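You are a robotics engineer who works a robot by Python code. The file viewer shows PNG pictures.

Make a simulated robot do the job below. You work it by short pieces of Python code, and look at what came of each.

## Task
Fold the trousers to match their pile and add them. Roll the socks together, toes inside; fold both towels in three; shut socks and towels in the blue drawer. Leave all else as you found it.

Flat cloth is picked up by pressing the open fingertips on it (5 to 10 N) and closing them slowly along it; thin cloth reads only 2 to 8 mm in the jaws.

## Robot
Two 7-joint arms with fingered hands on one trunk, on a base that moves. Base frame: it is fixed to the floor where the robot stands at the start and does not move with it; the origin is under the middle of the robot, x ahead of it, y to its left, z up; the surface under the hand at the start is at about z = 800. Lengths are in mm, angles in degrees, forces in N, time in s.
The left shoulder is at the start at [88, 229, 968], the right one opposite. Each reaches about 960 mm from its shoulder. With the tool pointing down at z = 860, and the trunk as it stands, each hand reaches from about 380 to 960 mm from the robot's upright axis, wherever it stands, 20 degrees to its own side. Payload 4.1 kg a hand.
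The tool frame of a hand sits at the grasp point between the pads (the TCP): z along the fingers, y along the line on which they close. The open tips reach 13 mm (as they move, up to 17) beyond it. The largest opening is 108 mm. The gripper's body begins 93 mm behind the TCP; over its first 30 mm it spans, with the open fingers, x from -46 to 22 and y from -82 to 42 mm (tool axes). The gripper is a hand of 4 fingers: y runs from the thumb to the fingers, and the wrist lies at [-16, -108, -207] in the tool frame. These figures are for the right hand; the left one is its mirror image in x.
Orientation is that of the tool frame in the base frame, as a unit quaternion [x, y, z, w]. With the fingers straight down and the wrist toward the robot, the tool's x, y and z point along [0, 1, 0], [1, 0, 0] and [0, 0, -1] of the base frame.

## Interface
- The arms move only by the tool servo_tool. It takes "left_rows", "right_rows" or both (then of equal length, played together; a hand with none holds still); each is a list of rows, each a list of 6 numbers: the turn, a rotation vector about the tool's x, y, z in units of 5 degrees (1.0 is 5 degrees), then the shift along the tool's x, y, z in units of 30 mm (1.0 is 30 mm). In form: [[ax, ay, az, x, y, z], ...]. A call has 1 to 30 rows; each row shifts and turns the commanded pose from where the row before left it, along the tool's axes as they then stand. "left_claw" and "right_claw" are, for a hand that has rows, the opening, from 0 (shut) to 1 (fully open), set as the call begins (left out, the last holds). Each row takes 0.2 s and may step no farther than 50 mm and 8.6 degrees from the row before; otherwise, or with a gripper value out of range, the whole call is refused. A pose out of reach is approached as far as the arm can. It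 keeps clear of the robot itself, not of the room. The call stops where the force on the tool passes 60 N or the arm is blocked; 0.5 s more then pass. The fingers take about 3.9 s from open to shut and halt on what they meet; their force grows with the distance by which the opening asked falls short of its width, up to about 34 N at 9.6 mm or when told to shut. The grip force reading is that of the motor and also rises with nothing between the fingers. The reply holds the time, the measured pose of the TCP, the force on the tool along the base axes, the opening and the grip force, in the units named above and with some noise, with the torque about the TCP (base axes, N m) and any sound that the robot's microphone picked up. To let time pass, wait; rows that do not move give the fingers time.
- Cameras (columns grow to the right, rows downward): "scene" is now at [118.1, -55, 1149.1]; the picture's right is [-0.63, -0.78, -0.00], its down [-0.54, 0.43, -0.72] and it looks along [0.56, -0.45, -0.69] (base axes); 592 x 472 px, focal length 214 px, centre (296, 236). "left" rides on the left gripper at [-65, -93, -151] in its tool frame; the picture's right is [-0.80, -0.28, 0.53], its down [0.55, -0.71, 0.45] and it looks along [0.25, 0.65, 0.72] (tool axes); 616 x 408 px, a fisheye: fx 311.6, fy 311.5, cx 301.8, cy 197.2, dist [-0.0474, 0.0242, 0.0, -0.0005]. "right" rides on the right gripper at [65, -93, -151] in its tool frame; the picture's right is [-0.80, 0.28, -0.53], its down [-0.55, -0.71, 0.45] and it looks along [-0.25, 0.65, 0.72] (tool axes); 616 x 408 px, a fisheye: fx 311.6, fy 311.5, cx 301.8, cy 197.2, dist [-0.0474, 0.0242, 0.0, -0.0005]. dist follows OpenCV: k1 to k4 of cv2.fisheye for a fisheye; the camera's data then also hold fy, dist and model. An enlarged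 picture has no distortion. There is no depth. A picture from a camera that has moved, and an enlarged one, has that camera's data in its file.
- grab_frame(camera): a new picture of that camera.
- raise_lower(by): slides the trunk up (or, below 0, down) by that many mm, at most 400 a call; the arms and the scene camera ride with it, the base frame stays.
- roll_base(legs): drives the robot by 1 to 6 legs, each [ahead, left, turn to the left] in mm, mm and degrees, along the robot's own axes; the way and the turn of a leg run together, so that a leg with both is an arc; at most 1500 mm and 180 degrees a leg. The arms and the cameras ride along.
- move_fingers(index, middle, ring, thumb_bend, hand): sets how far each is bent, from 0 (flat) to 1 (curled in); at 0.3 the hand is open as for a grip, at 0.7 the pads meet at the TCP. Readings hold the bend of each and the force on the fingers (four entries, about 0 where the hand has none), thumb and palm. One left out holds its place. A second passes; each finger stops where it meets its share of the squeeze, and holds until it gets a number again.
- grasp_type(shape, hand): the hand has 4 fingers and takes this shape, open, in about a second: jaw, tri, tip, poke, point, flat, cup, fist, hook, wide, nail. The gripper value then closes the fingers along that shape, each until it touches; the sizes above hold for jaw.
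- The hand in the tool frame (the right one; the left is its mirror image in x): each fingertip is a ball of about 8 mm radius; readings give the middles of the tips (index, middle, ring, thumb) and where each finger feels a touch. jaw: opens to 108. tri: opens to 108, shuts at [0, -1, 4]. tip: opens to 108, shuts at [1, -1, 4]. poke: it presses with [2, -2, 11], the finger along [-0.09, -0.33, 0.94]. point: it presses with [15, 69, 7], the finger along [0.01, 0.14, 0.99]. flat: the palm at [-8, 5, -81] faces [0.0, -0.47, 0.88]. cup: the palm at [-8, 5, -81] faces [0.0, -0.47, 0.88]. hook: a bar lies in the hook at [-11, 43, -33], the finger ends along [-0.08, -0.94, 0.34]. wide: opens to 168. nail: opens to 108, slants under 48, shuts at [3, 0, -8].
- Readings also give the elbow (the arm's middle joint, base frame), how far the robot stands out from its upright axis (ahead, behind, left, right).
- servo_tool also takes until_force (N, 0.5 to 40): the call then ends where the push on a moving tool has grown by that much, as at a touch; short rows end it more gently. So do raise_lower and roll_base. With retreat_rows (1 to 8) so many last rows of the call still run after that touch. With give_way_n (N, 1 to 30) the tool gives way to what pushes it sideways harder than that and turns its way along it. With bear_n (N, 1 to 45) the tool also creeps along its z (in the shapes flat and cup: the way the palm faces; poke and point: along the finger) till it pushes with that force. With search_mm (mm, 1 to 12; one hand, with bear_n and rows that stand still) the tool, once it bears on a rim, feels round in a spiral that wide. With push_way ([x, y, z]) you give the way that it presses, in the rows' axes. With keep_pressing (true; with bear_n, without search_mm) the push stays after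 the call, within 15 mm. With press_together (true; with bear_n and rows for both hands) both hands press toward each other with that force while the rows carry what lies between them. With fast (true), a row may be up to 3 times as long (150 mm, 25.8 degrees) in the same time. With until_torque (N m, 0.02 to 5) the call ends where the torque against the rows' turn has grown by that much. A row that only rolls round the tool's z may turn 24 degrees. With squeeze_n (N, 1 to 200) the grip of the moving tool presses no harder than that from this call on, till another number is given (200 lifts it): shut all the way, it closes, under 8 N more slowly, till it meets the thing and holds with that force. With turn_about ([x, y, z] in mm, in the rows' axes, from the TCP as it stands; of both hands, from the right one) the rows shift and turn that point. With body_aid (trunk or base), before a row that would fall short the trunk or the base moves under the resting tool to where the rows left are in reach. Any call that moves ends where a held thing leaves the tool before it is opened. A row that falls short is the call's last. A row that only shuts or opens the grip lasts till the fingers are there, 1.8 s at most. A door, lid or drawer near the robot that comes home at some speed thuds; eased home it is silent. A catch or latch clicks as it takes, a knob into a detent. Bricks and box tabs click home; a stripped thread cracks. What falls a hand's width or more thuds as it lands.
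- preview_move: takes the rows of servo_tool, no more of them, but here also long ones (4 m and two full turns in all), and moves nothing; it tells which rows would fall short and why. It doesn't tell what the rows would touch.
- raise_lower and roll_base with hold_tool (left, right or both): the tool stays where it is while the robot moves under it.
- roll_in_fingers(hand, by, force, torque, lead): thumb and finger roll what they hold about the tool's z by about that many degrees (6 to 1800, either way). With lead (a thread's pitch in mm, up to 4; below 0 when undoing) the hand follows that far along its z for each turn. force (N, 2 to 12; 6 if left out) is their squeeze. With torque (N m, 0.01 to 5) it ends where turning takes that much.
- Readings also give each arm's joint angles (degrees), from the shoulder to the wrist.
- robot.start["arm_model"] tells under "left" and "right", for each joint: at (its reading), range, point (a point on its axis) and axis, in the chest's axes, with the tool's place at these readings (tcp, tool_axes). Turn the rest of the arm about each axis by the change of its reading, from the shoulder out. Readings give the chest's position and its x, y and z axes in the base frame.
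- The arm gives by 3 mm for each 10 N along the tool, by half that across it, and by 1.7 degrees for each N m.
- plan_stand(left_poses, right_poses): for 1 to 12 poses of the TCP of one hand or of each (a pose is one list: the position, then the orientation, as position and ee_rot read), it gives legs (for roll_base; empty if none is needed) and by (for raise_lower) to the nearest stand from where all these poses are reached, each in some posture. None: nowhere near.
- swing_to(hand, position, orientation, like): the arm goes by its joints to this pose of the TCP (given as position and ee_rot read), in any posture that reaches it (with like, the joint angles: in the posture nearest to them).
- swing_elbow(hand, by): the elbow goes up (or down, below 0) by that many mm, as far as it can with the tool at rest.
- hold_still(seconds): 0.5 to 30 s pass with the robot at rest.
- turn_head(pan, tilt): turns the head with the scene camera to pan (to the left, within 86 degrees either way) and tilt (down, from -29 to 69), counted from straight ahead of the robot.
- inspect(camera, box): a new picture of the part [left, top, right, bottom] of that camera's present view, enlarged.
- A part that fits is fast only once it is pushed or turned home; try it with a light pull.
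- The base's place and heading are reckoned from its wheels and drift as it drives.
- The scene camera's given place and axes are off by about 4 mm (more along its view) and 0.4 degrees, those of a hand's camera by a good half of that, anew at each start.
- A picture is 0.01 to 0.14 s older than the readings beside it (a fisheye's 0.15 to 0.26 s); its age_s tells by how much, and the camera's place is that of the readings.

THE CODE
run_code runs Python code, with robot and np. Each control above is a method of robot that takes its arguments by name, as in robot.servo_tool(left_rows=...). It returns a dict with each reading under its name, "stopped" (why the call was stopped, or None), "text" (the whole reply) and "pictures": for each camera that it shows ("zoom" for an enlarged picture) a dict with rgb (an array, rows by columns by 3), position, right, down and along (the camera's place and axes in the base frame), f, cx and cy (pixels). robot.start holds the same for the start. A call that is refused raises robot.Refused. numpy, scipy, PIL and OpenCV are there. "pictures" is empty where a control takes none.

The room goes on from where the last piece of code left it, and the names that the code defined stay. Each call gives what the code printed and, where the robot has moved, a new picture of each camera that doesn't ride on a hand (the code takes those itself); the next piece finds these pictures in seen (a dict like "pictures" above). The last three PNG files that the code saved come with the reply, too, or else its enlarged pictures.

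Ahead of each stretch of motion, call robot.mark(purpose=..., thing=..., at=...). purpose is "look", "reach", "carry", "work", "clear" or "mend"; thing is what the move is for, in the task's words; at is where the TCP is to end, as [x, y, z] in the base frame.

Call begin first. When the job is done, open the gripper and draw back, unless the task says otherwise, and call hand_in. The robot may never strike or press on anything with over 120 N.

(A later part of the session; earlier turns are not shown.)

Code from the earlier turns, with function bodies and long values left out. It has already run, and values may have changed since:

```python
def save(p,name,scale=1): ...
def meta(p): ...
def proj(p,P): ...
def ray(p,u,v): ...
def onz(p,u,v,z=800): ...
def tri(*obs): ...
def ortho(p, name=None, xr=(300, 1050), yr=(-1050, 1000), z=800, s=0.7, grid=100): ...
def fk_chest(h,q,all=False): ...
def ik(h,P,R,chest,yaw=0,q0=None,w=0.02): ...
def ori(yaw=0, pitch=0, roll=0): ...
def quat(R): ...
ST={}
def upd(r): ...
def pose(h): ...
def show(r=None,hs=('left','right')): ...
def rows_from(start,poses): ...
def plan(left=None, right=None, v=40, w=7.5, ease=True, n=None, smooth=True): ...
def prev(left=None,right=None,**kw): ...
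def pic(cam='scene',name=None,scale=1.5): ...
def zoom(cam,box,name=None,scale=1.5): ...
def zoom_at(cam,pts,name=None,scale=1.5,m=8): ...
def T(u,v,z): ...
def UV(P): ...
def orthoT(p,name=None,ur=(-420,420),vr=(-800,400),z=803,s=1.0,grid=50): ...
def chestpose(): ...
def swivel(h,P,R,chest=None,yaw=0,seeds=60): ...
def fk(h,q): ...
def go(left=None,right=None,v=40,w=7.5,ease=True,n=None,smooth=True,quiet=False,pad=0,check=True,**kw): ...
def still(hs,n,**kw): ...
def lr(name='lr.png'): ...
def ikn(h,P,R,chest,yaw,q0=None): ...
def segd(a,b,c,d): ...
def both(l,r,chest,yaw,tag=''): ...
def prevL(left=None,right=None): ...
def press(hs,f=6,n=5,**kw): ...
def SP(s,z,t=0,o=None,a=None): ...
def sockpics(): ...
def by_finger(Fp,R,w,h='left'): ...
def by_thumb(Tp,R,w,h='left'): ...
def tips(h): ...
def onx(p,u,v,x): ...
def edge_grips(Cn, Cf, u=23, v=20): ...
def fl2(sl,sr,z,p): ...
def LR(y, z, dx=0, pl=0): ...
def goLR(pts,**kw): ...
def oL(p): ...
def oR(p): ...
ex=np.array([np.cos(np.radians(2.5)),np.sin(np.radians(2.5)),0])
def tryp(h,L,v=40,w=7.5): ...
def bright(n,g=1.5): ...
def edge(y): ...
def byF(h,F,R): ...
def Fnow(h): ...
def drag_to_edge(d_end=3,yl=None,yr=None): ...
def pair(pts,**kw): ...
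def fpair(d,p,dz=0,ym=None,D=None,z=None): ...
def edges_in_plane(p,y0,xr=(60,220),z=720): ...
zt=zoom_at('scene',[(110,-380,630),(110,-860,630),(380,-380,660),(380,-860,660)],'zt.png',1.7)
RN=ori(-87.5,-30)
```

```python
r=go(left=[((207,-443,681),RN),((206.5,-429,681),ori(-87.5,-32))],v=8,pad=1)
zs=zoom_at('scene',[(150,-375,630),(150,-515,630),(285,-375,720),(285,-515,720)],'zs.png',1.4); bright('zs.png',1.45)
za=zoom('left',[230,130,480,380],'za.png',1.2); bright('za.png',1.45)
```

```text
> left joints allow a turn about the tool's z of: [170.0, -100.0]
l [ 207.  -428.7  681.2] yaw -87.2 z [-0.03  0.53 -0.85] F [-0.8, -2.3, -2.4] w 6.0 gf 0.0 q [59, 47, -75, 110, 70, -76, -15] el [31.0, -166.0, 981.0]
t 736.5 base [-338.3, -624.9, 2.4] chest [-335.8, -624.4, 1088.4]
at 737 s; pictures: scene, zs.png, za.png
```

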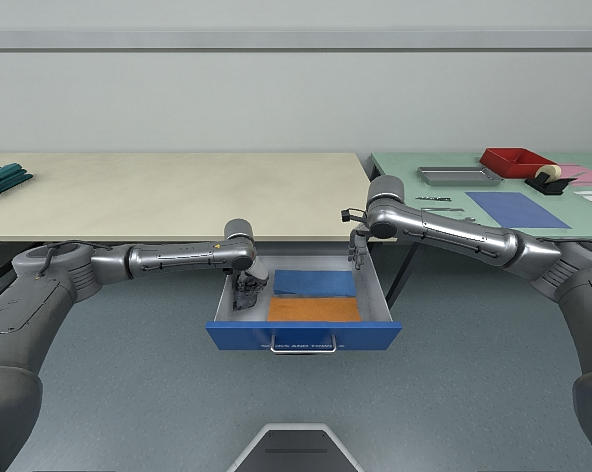

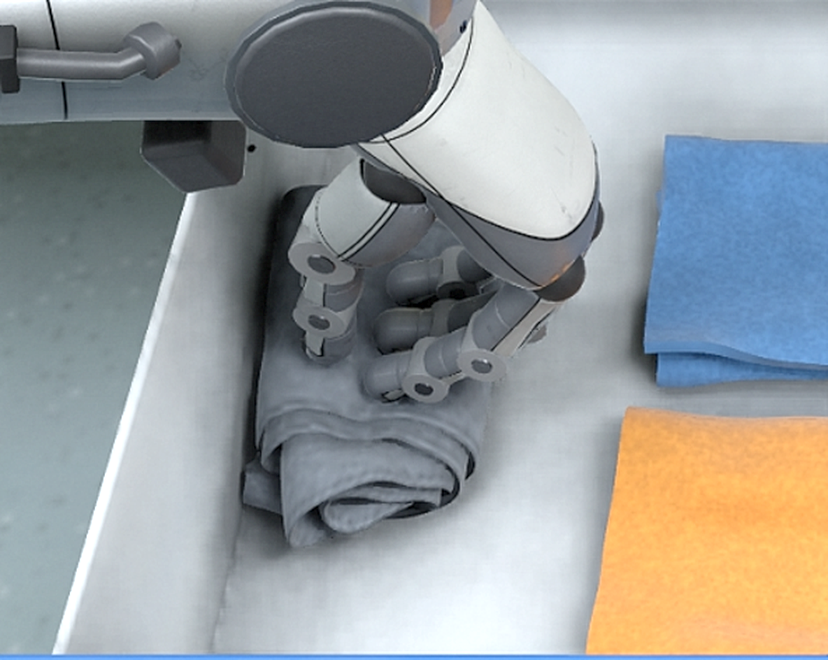

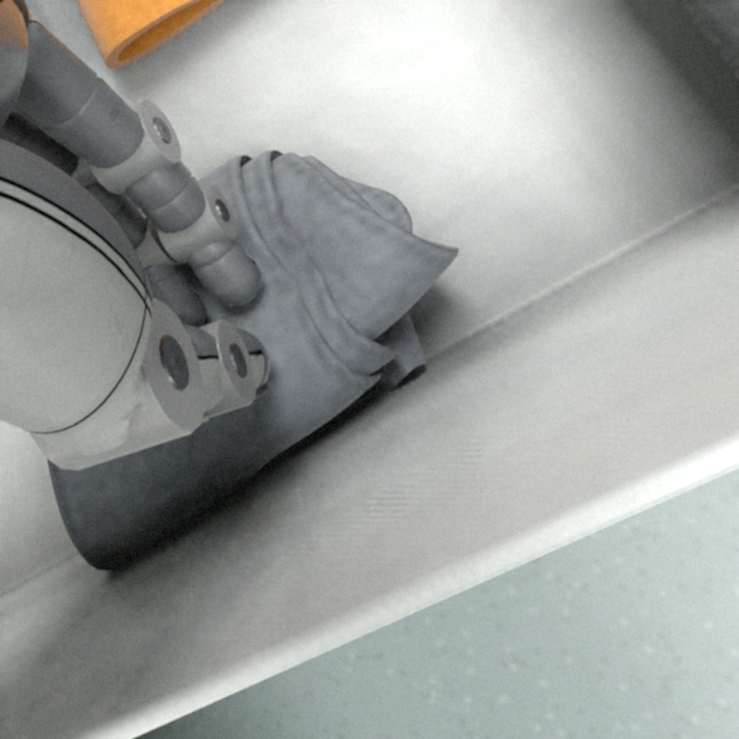

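```python
robot.mark(purpose='clear',thing='socks',at=[215,-400,900])
r=go(left=[((207,-430,700),ori(-87.5,-32)),((208,-436,760),ori(-85,-28)),((210,-430,830),ori(-75,-18))],v=25,quiet=True)
zs=zoom_at('scene',[(140,-375,630),(140,-505,630),(290,-375,690),(290,-505,690)],'zs.png',1.4); bright('zs.png',1.45)
a=pic('left','a.png',1.5); bright('a.png',1.25)
show(r,('left',))
```

```text
> left joints allow a turn about the tool's z of: [180.0, -150.0]
l [ 209.9 -429.6  830.7] yaw -75.3 z [-0.08  0.3  -0.95] F [-2.2, -0.8, -3.9] w 6.0 gf 0.0 q [63, 59, -60, 120, 85, -74, -6] el [5.0, -113.0, 1052.0]
t 738.5 base [-338.3, -624.9, 2.4] chest [-335.9, -624.0, 1088.6]
at 739 s; pictures: scene, zs.png, a.png
```

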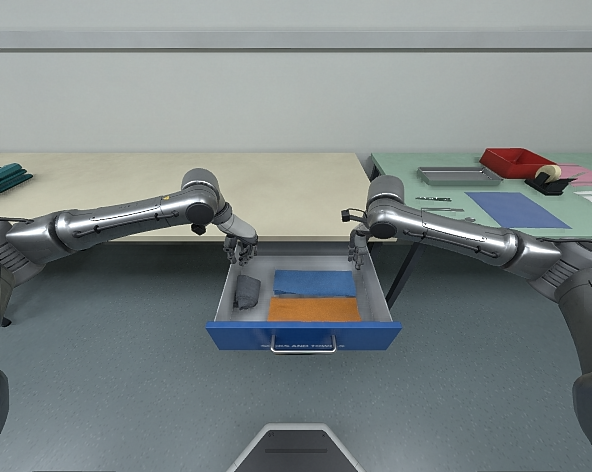

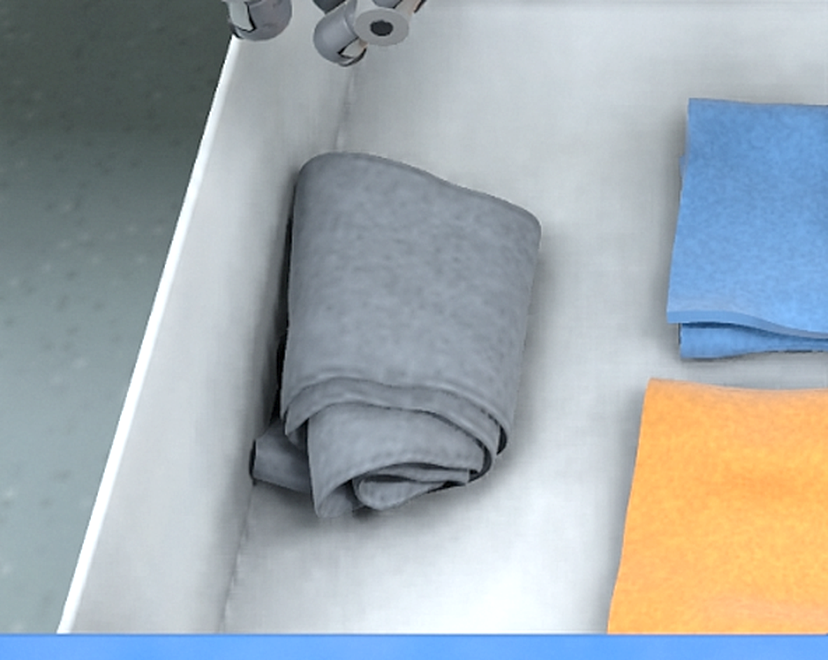

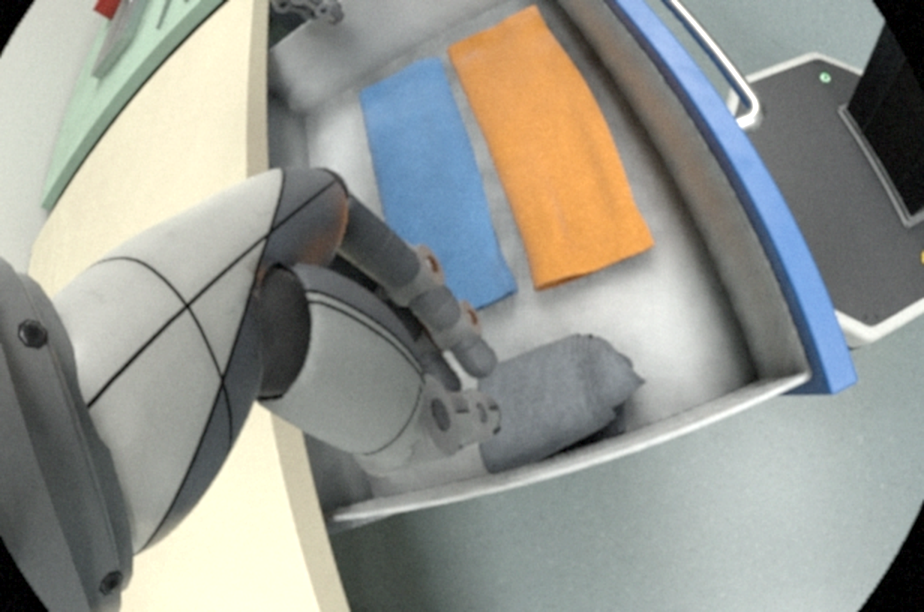

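```python
z2=zoom_at('left',[(95,-505,630),(95,-560,660),(215,-505,630),(215,-560,660)],'z2.png',1.4,m=4); bright('z2.png',1.3)
z3=zoom_at('left',[(85,-505,630),(85,-830,650),(345,-505,630),(345,-830,650)],'z3.png',1.4,m=4); bright('z3.png',1.2)
```

```text
at 739 s; pictures: z2.png, z3.png
```

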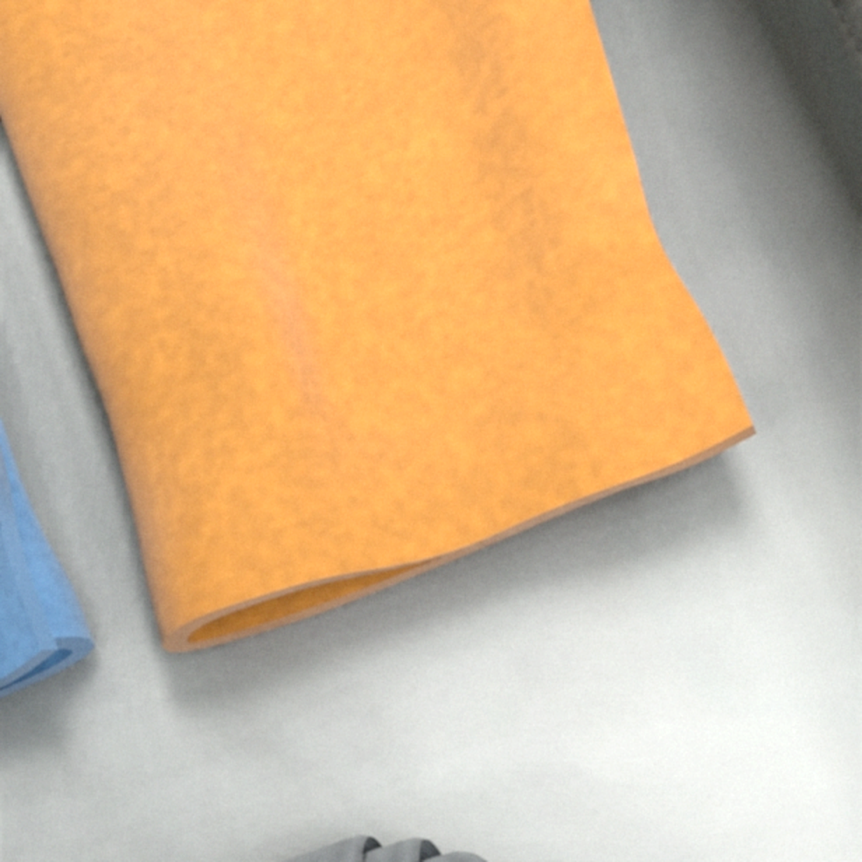

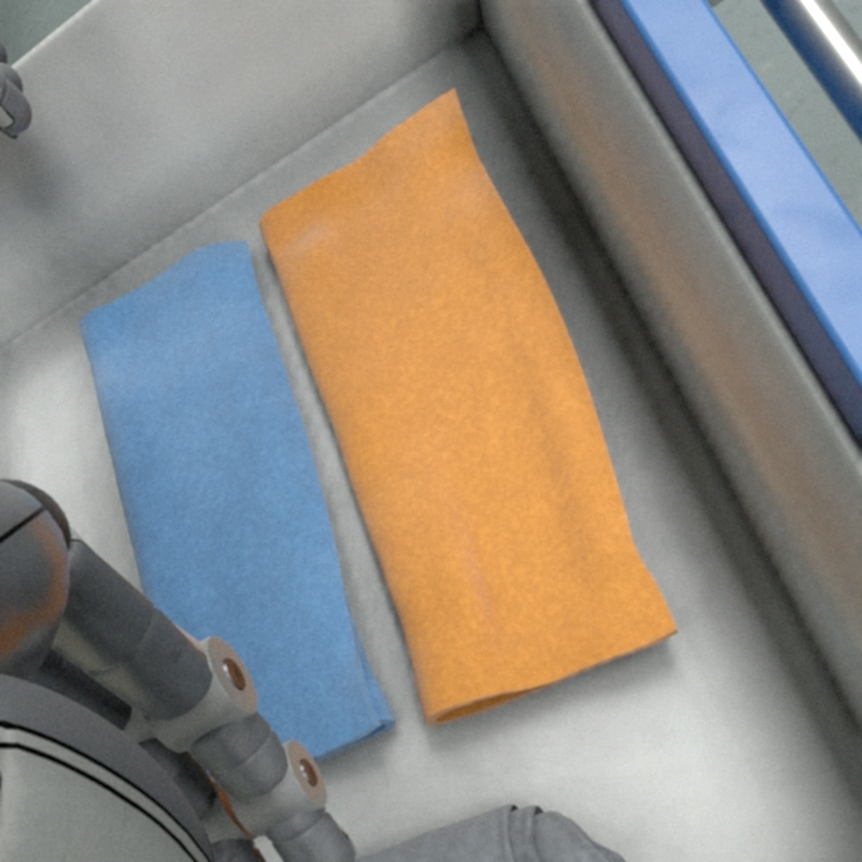

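```python
robot.mark(purpose='reach',thing='blue drawer',at=[32,-768,708])
r=go(left=[((215,-400,880),ori(-60,-8))],right=[((205,-778,850),ori(2.5,-5))],v=25,left_claw=1,right_claw=0.03,quiet=True)
r=robot.roll_base(legs=[[-150,0,0]]); show(r)
print(ST['right_fingertips'])
RP=ori(2.5,55)
Lp=[((20,-780,838),ori(4,18)),((-2,-774,790),ori(4,42)),((5,-770,735),ori(3,53)),((28,-768,708),RP)]
print(tryp('right',Lp))
zd=zoom_at('scene',[(380,-330,800),(380,-900,800),(20,-330,620),(20,-900,620)],'zd.png',1.6)
```

```text
l [  64.1 -406.4  879.2] yaw -59.7 z [-0.07  0.12 -0.99] F [-1.3, -0.9, -1.1] w 106.4 gf 0.0 q [59, 68, -52, 125, 86, -66, 5] el [-195.0, -76.0, 1071.0]
r [  54.5 -783.9  850. ] yaw 2.6 z [-0.09 -0.01 -1.  ] F [-1.9, 0.2, -0.6] w 44.8 gf 0.1 q [53, 59, -58, 139, 44, -94, 84] el [-130.0, -1127.0, 1006.0]
t 742.8 base [-493.5, -631.8, 2.6] chest [-487.1, -630.2, 1088.6]
[[8.1, 53.0, 5.9], [-9.9, 9.1, 3.8], [-27.9, 12.0, 0.2], [-2.4, -25.3, 2.9]]
every row is in reach
at 743 s; pictures: scene, zd.png
```

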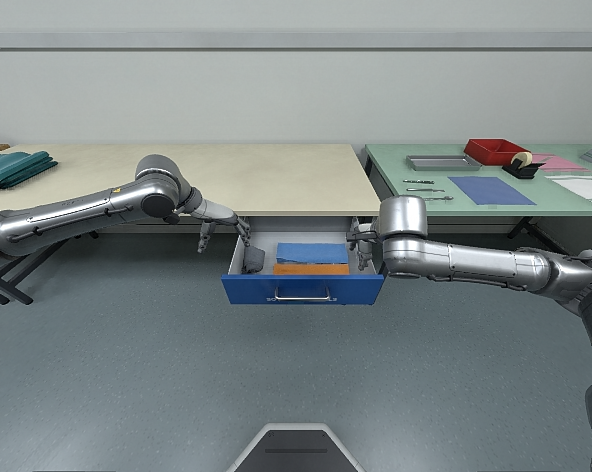

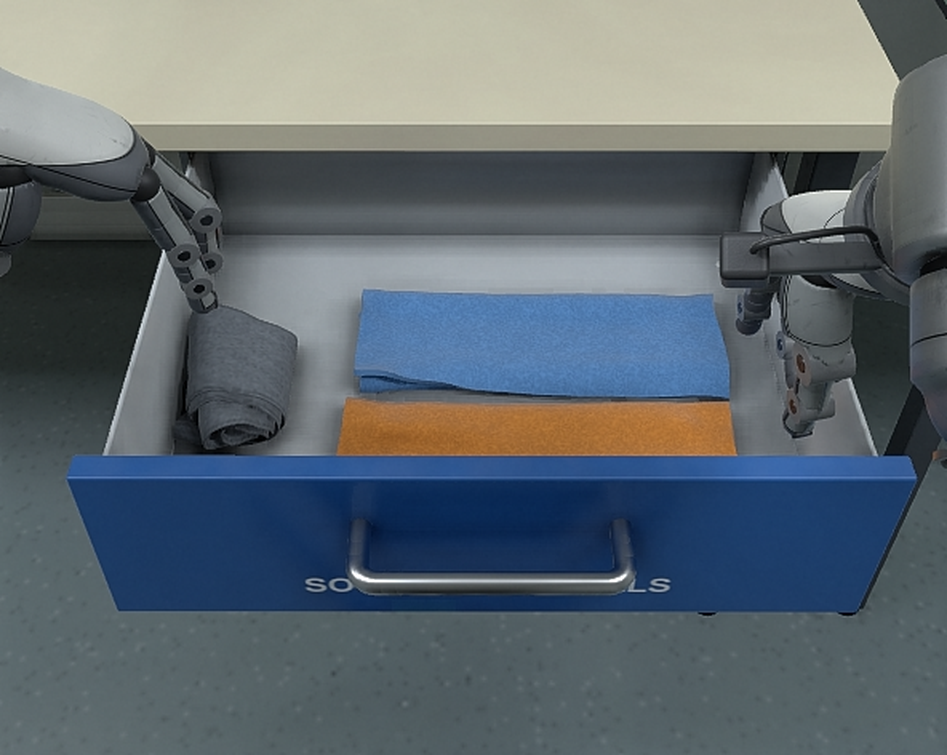

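```python
print('face',onz(zd,760/1.6,477/1.6,770).round(0),onz(zd,300/1.6,477/1.6,770).round(0),'edge',onz(zd,700/1.6,126/1.6,800).round(0))
r=go(right=[((20,-780,838),ori(4,18)),((-10,-774,790),ori(4,42)),((-12,-771,745),ori(3,52))],v=25,w=6,right_claw=0,squeeze_n=10,pad=2)
print(ST['right_fingertips'],ST['right_bend'],tips('right'))
```

```text
face [  52. -783.  770.] [  40. -514.  770.] edge [ 361. -780.  800.]
  > right joints allow a turn about the tool's z of: [0.0, -290.0]
r [ -12.3 -770.2  745.6] yaw 3.2 z [ 0.78  0.04 -0.62] F [-2.7, -0.6, -1.2] w 0.0 gf 3.3 q [-28, -1, -22, 120, -68, -12, 60] el [-567.0, -848.0, 736.0]
t 748.7 base [-493.4, -631.8, 2.6] chest [-489.1, -629.3, 1088.6]
[[8.4, 6.3, 4.2], [-9.3, 4.5, 4.7], [-28.0, 4.0, 0.4], [1.8, -4.6, 3.8]] [0.7, 0.71, 0.71, 0.7] [[  -5.6 -761.4  747.9]
 [  -5.3 -779.1  746.2]
 [  -7.9 -798.   748.5]
 [ -12.3 -768.4  739.6]]
at 749 s; pictures: scene
```

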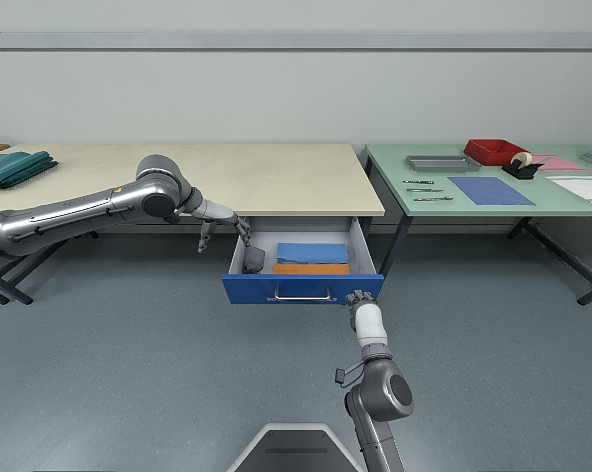

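```python
Pa=np.array([30,-769,708.])
print(tryp('right',[(Pa,RP),(Pa+330*ex,RP)],v=20))
r=go(right=[(Pa,RP)],v=20,quiet=True)
robot.mark(purpose='work',thing='blue drawer',at=(Pa+325*ex).tolist())
r=go(right=[(Pa+18*ex,RP)],n=3,ease=False,quiet=True)
r=go(right=[(Pa+150*ex,RP)],v=18)
zd=zoom_at('scene',[(380,-330,800),(380,-900,800),(120,-330,620),(120,-900,620)],'zd.png',1.6)
```

```text
every row is in reach
  > right joints allow a turn about the tool's z of: [40.0, -150.0]
r [ 179.6 -762.7  707.6] yaw 2.5 z [ 0.82  0.04 -0.58] F [-5.8, -0.8, -0.8] w 0.0 gf 2.8 q [4, 12, -22, 90, -86, -23, 99] el [-352.0, -933.0, 715.0]
t 754.0 base [-493.4, -631.8, 2.6] chest [-488.2, -629.7, 1089.0]
at 754 s; pictures: scene, zd.png
```

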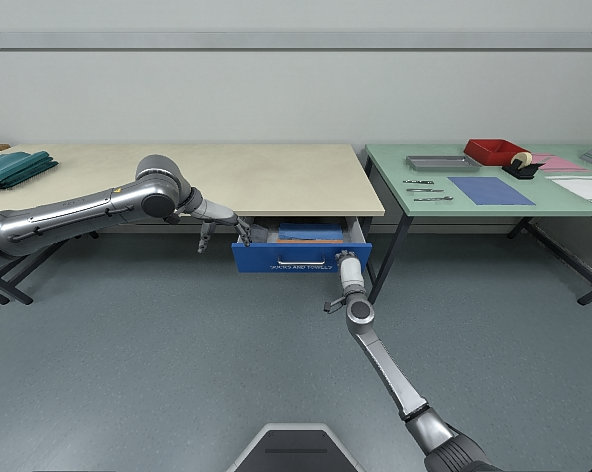

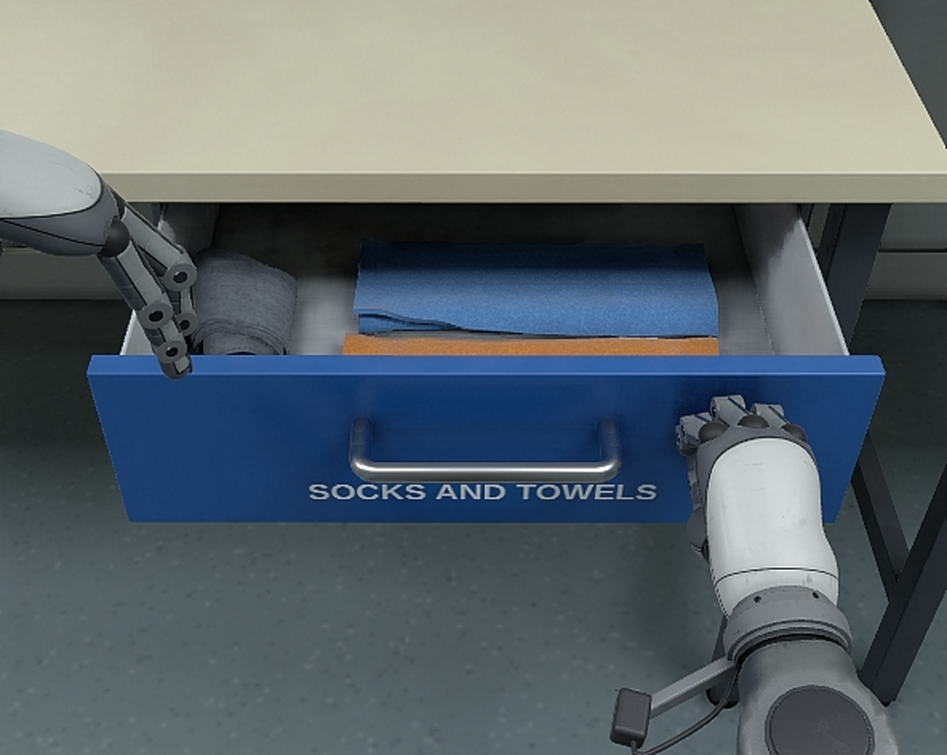

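```python
RP2=ori(2.5,60); dn=np.array([0,0,-10.])
r=go(right=[(Pa+292*ex+dn,RP2)],v=18,quiet=True)
r=go(right=[(Pa+340*ex+dn,RP2)],n=12,ease=False,until_force=10)
print(tips('right'),r['stopped'])
zd=zoom_at('scene',[(380,-330,810),(380,-900,810),(300,-330,600),(300,-900,600)],'zd.png',1.6)
b=pic('right','b.png',1.4)
```

```text
STOPPED: stopped in row 12 (right hand): the force on the tool changed by as much as was asked; the commanded pose now lies on the row's line, as far along as the tool got
  > right joints allow a turn about the tool's z of: [110.0, -130.0]
  > heard: thud
  > stopped in row 12 (right hand): the force on the tool changed by as much as was asked; the commanded pose now lies on the row's line, as far along as the tool got
r [ 361.  -754.4  698.5] yaw 2.6 z [ 0.87  0.04 -0.5 ] F [-9.6, -1.2, -0.1] w 0.0 gf 3.0 q [35, 18, -33, 47, -107, -32, 144] el [-156.0, -930.0, 803.0]
t 759.3 base [-493.4, -631.8, 2.6] chest [-487.9, -629.7, 1089.0]
[[ 364.6 -746.1  701.2]
 [ 366.2 -763.4  698.5]
 [ 364.6 -782.3  701.8]
 [ 360.5 -753.5  691.7]] stopped in row 12 (right hand): the force on the tool changed by as much as was asked; the commanded pose now lies on the row's line, as far along as the tool got
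at 759 s; pictures: scene, zd.png, b.png
```

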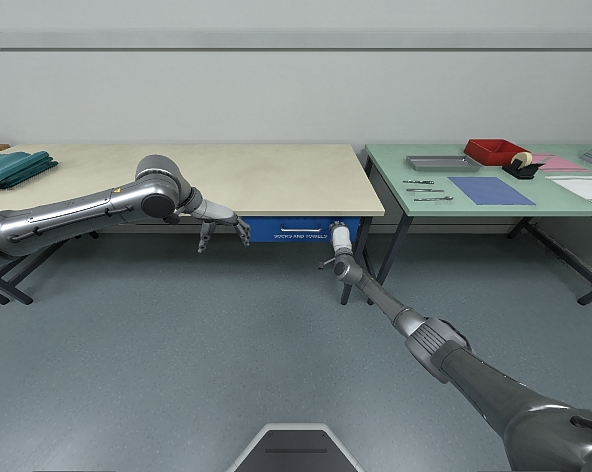

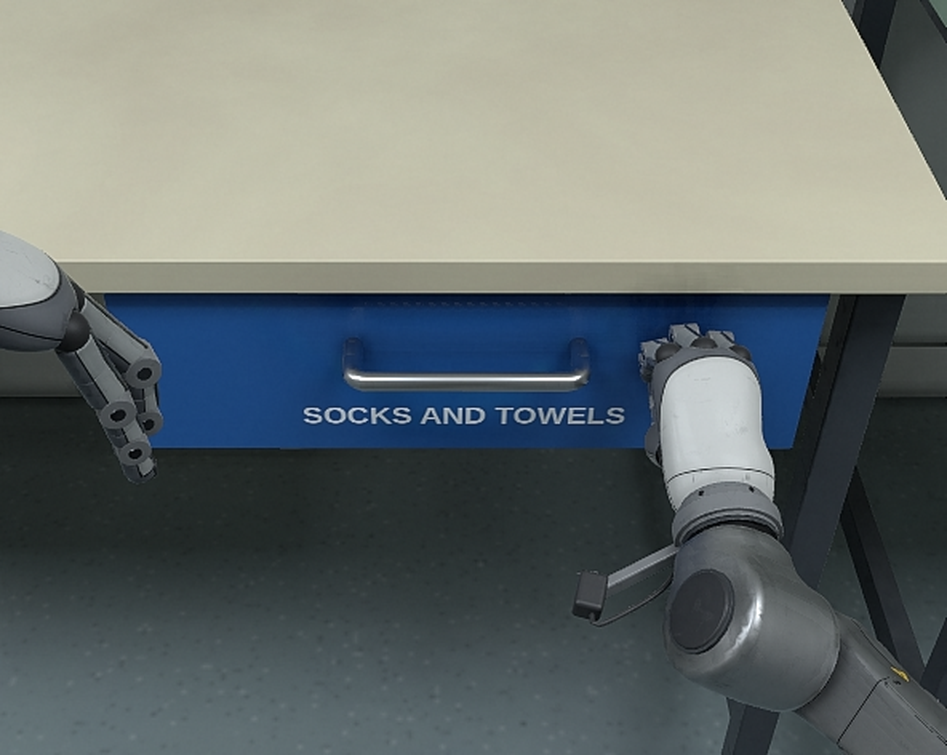

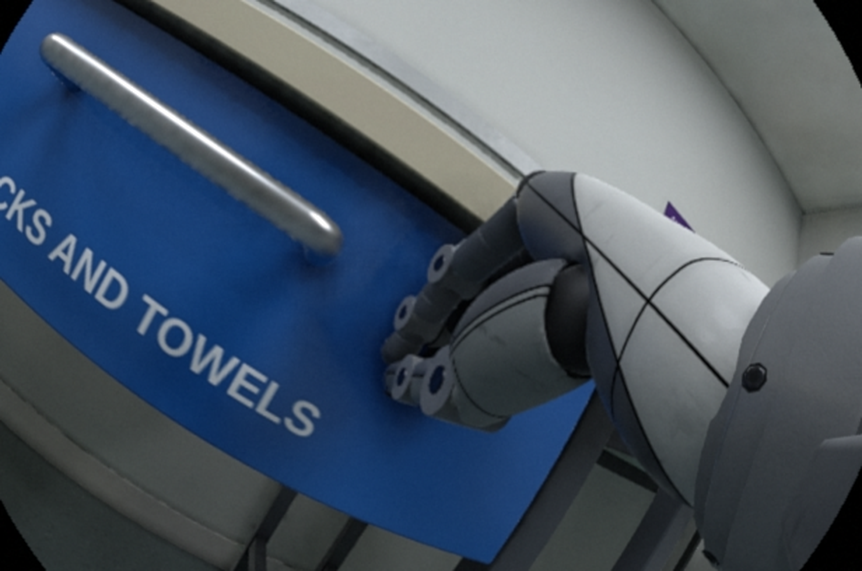

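```python
robot.mark(purpose='clear',thing='blue drawer',at=[130,-830,850])
P=pose('right')[0]
r=go(right=[(P-45*ex,RP2)],v=25,ease=False,quiet=True)
r=go(right=[((220,-785,750),ori(2.5,52)),((140,-820,830),ori(2.5,40))],v=22,right_claw=1)
r=robot.hold_still(seconds=2); show(r)
zd=zoom_at('scene',[(380,-330,810),(380,-900,810),(300,-330,600),(300,-900,600)],'zd.png',1.4)
print('front BL now',onz(zd,0,0,621)[0]*0+proj(zd,np.array([[354.8,-363.4,621.3],[324.3,-536.4,720.5],[329.7,-691.8,722.]]))*1.4)
zp=zoom('scene',[0,130,90,205],'zp.png',1.4)
p=pic('scene','s.png',1.8)
```

```text
> right joints allow a turn about the tool's z of: [70.0, -120.0]
r [ 139.6 -820.6  829.1] yaw 2.6 z [ 0.65  0.03 -0.76] F [-1.6, 0.4, -0.6] w 103.6 gf 0.0 q [11, 32, -32, 125, -23, -59, 55] el [-302.0, -1047.0, 767.0]
t 763.4 base [-493.4, -631.8, 2.6] chest [-487.9, -630.0, 1088.8]
l [  63.7 -406.3  879.6] yaw -59.7 z [-0.07  0.12 -0.99] F [-0.4, -0.2, -2.8] w 106.4 gf 0.1 q [59, 68, -52, 124, 86, -66, 5] el [-195.0, -76.0, 1071.0]
r [ 139.6 -820.6  829.1] yaw 2.5 z [ 0.64  0.03 -0.76] F [-1.6, 0.2, -0.6] w 103.6 gf 0.0 q [11, 32, -32, 125, -23, -59, 55] el [-302.0, -1047.0, 767.0]
t 765.4 base [-493.4, -631.8, 2.6] chest [-488.0, -630.0, 1088.8]
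front BL now [[119.73824743 390.27400324]
 [309.61154873 332.53902714]
 [507.25339417 332.43683996]]
at 765 s; pictures: scene, zd.png, zp.png, s.png
```

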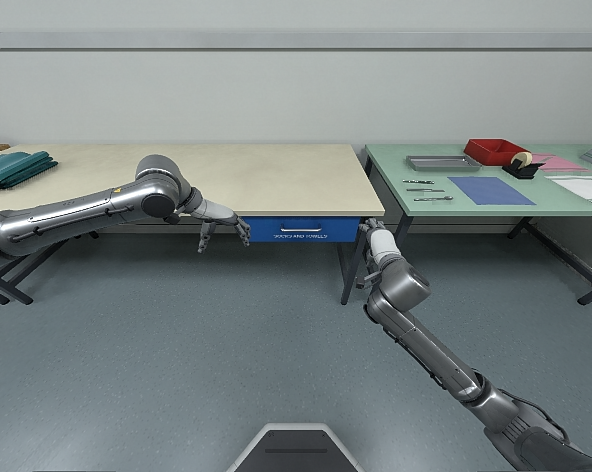

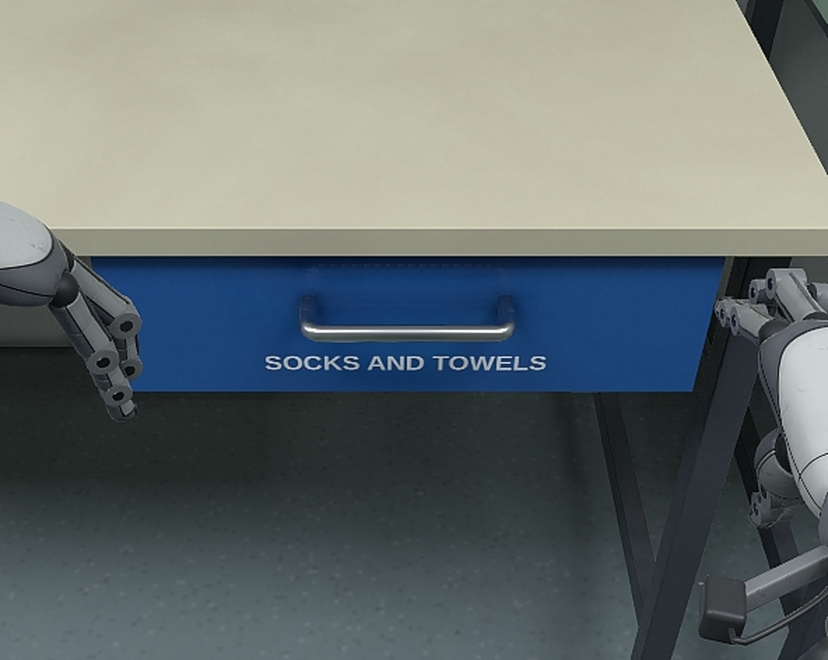

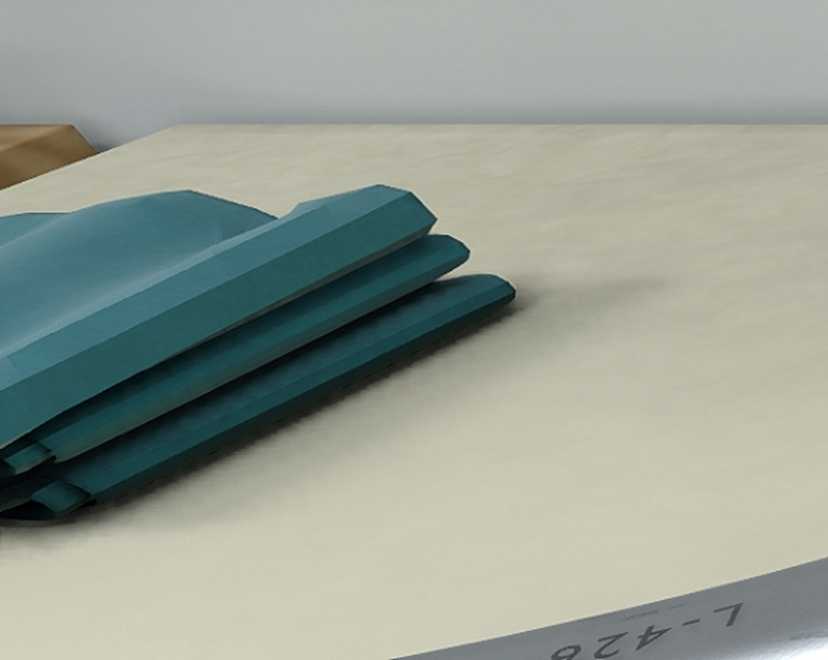

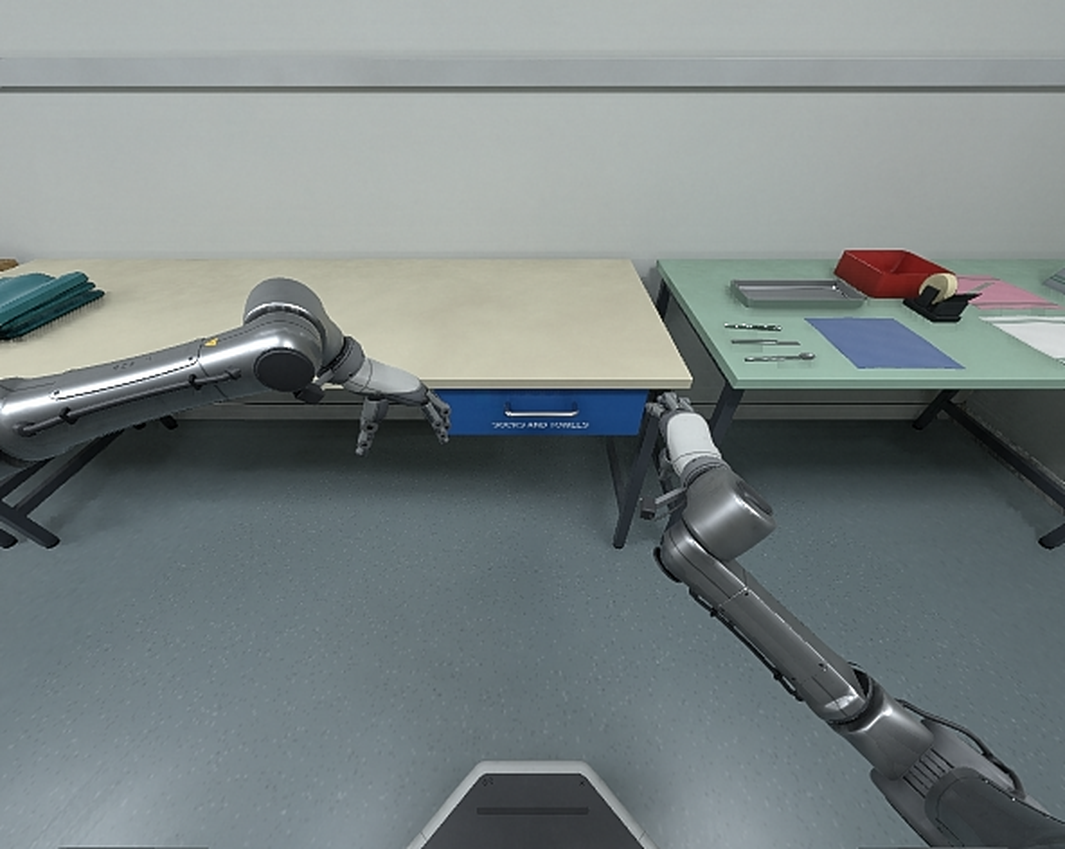

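Request:
hand_in()

```text
Handed in.
```

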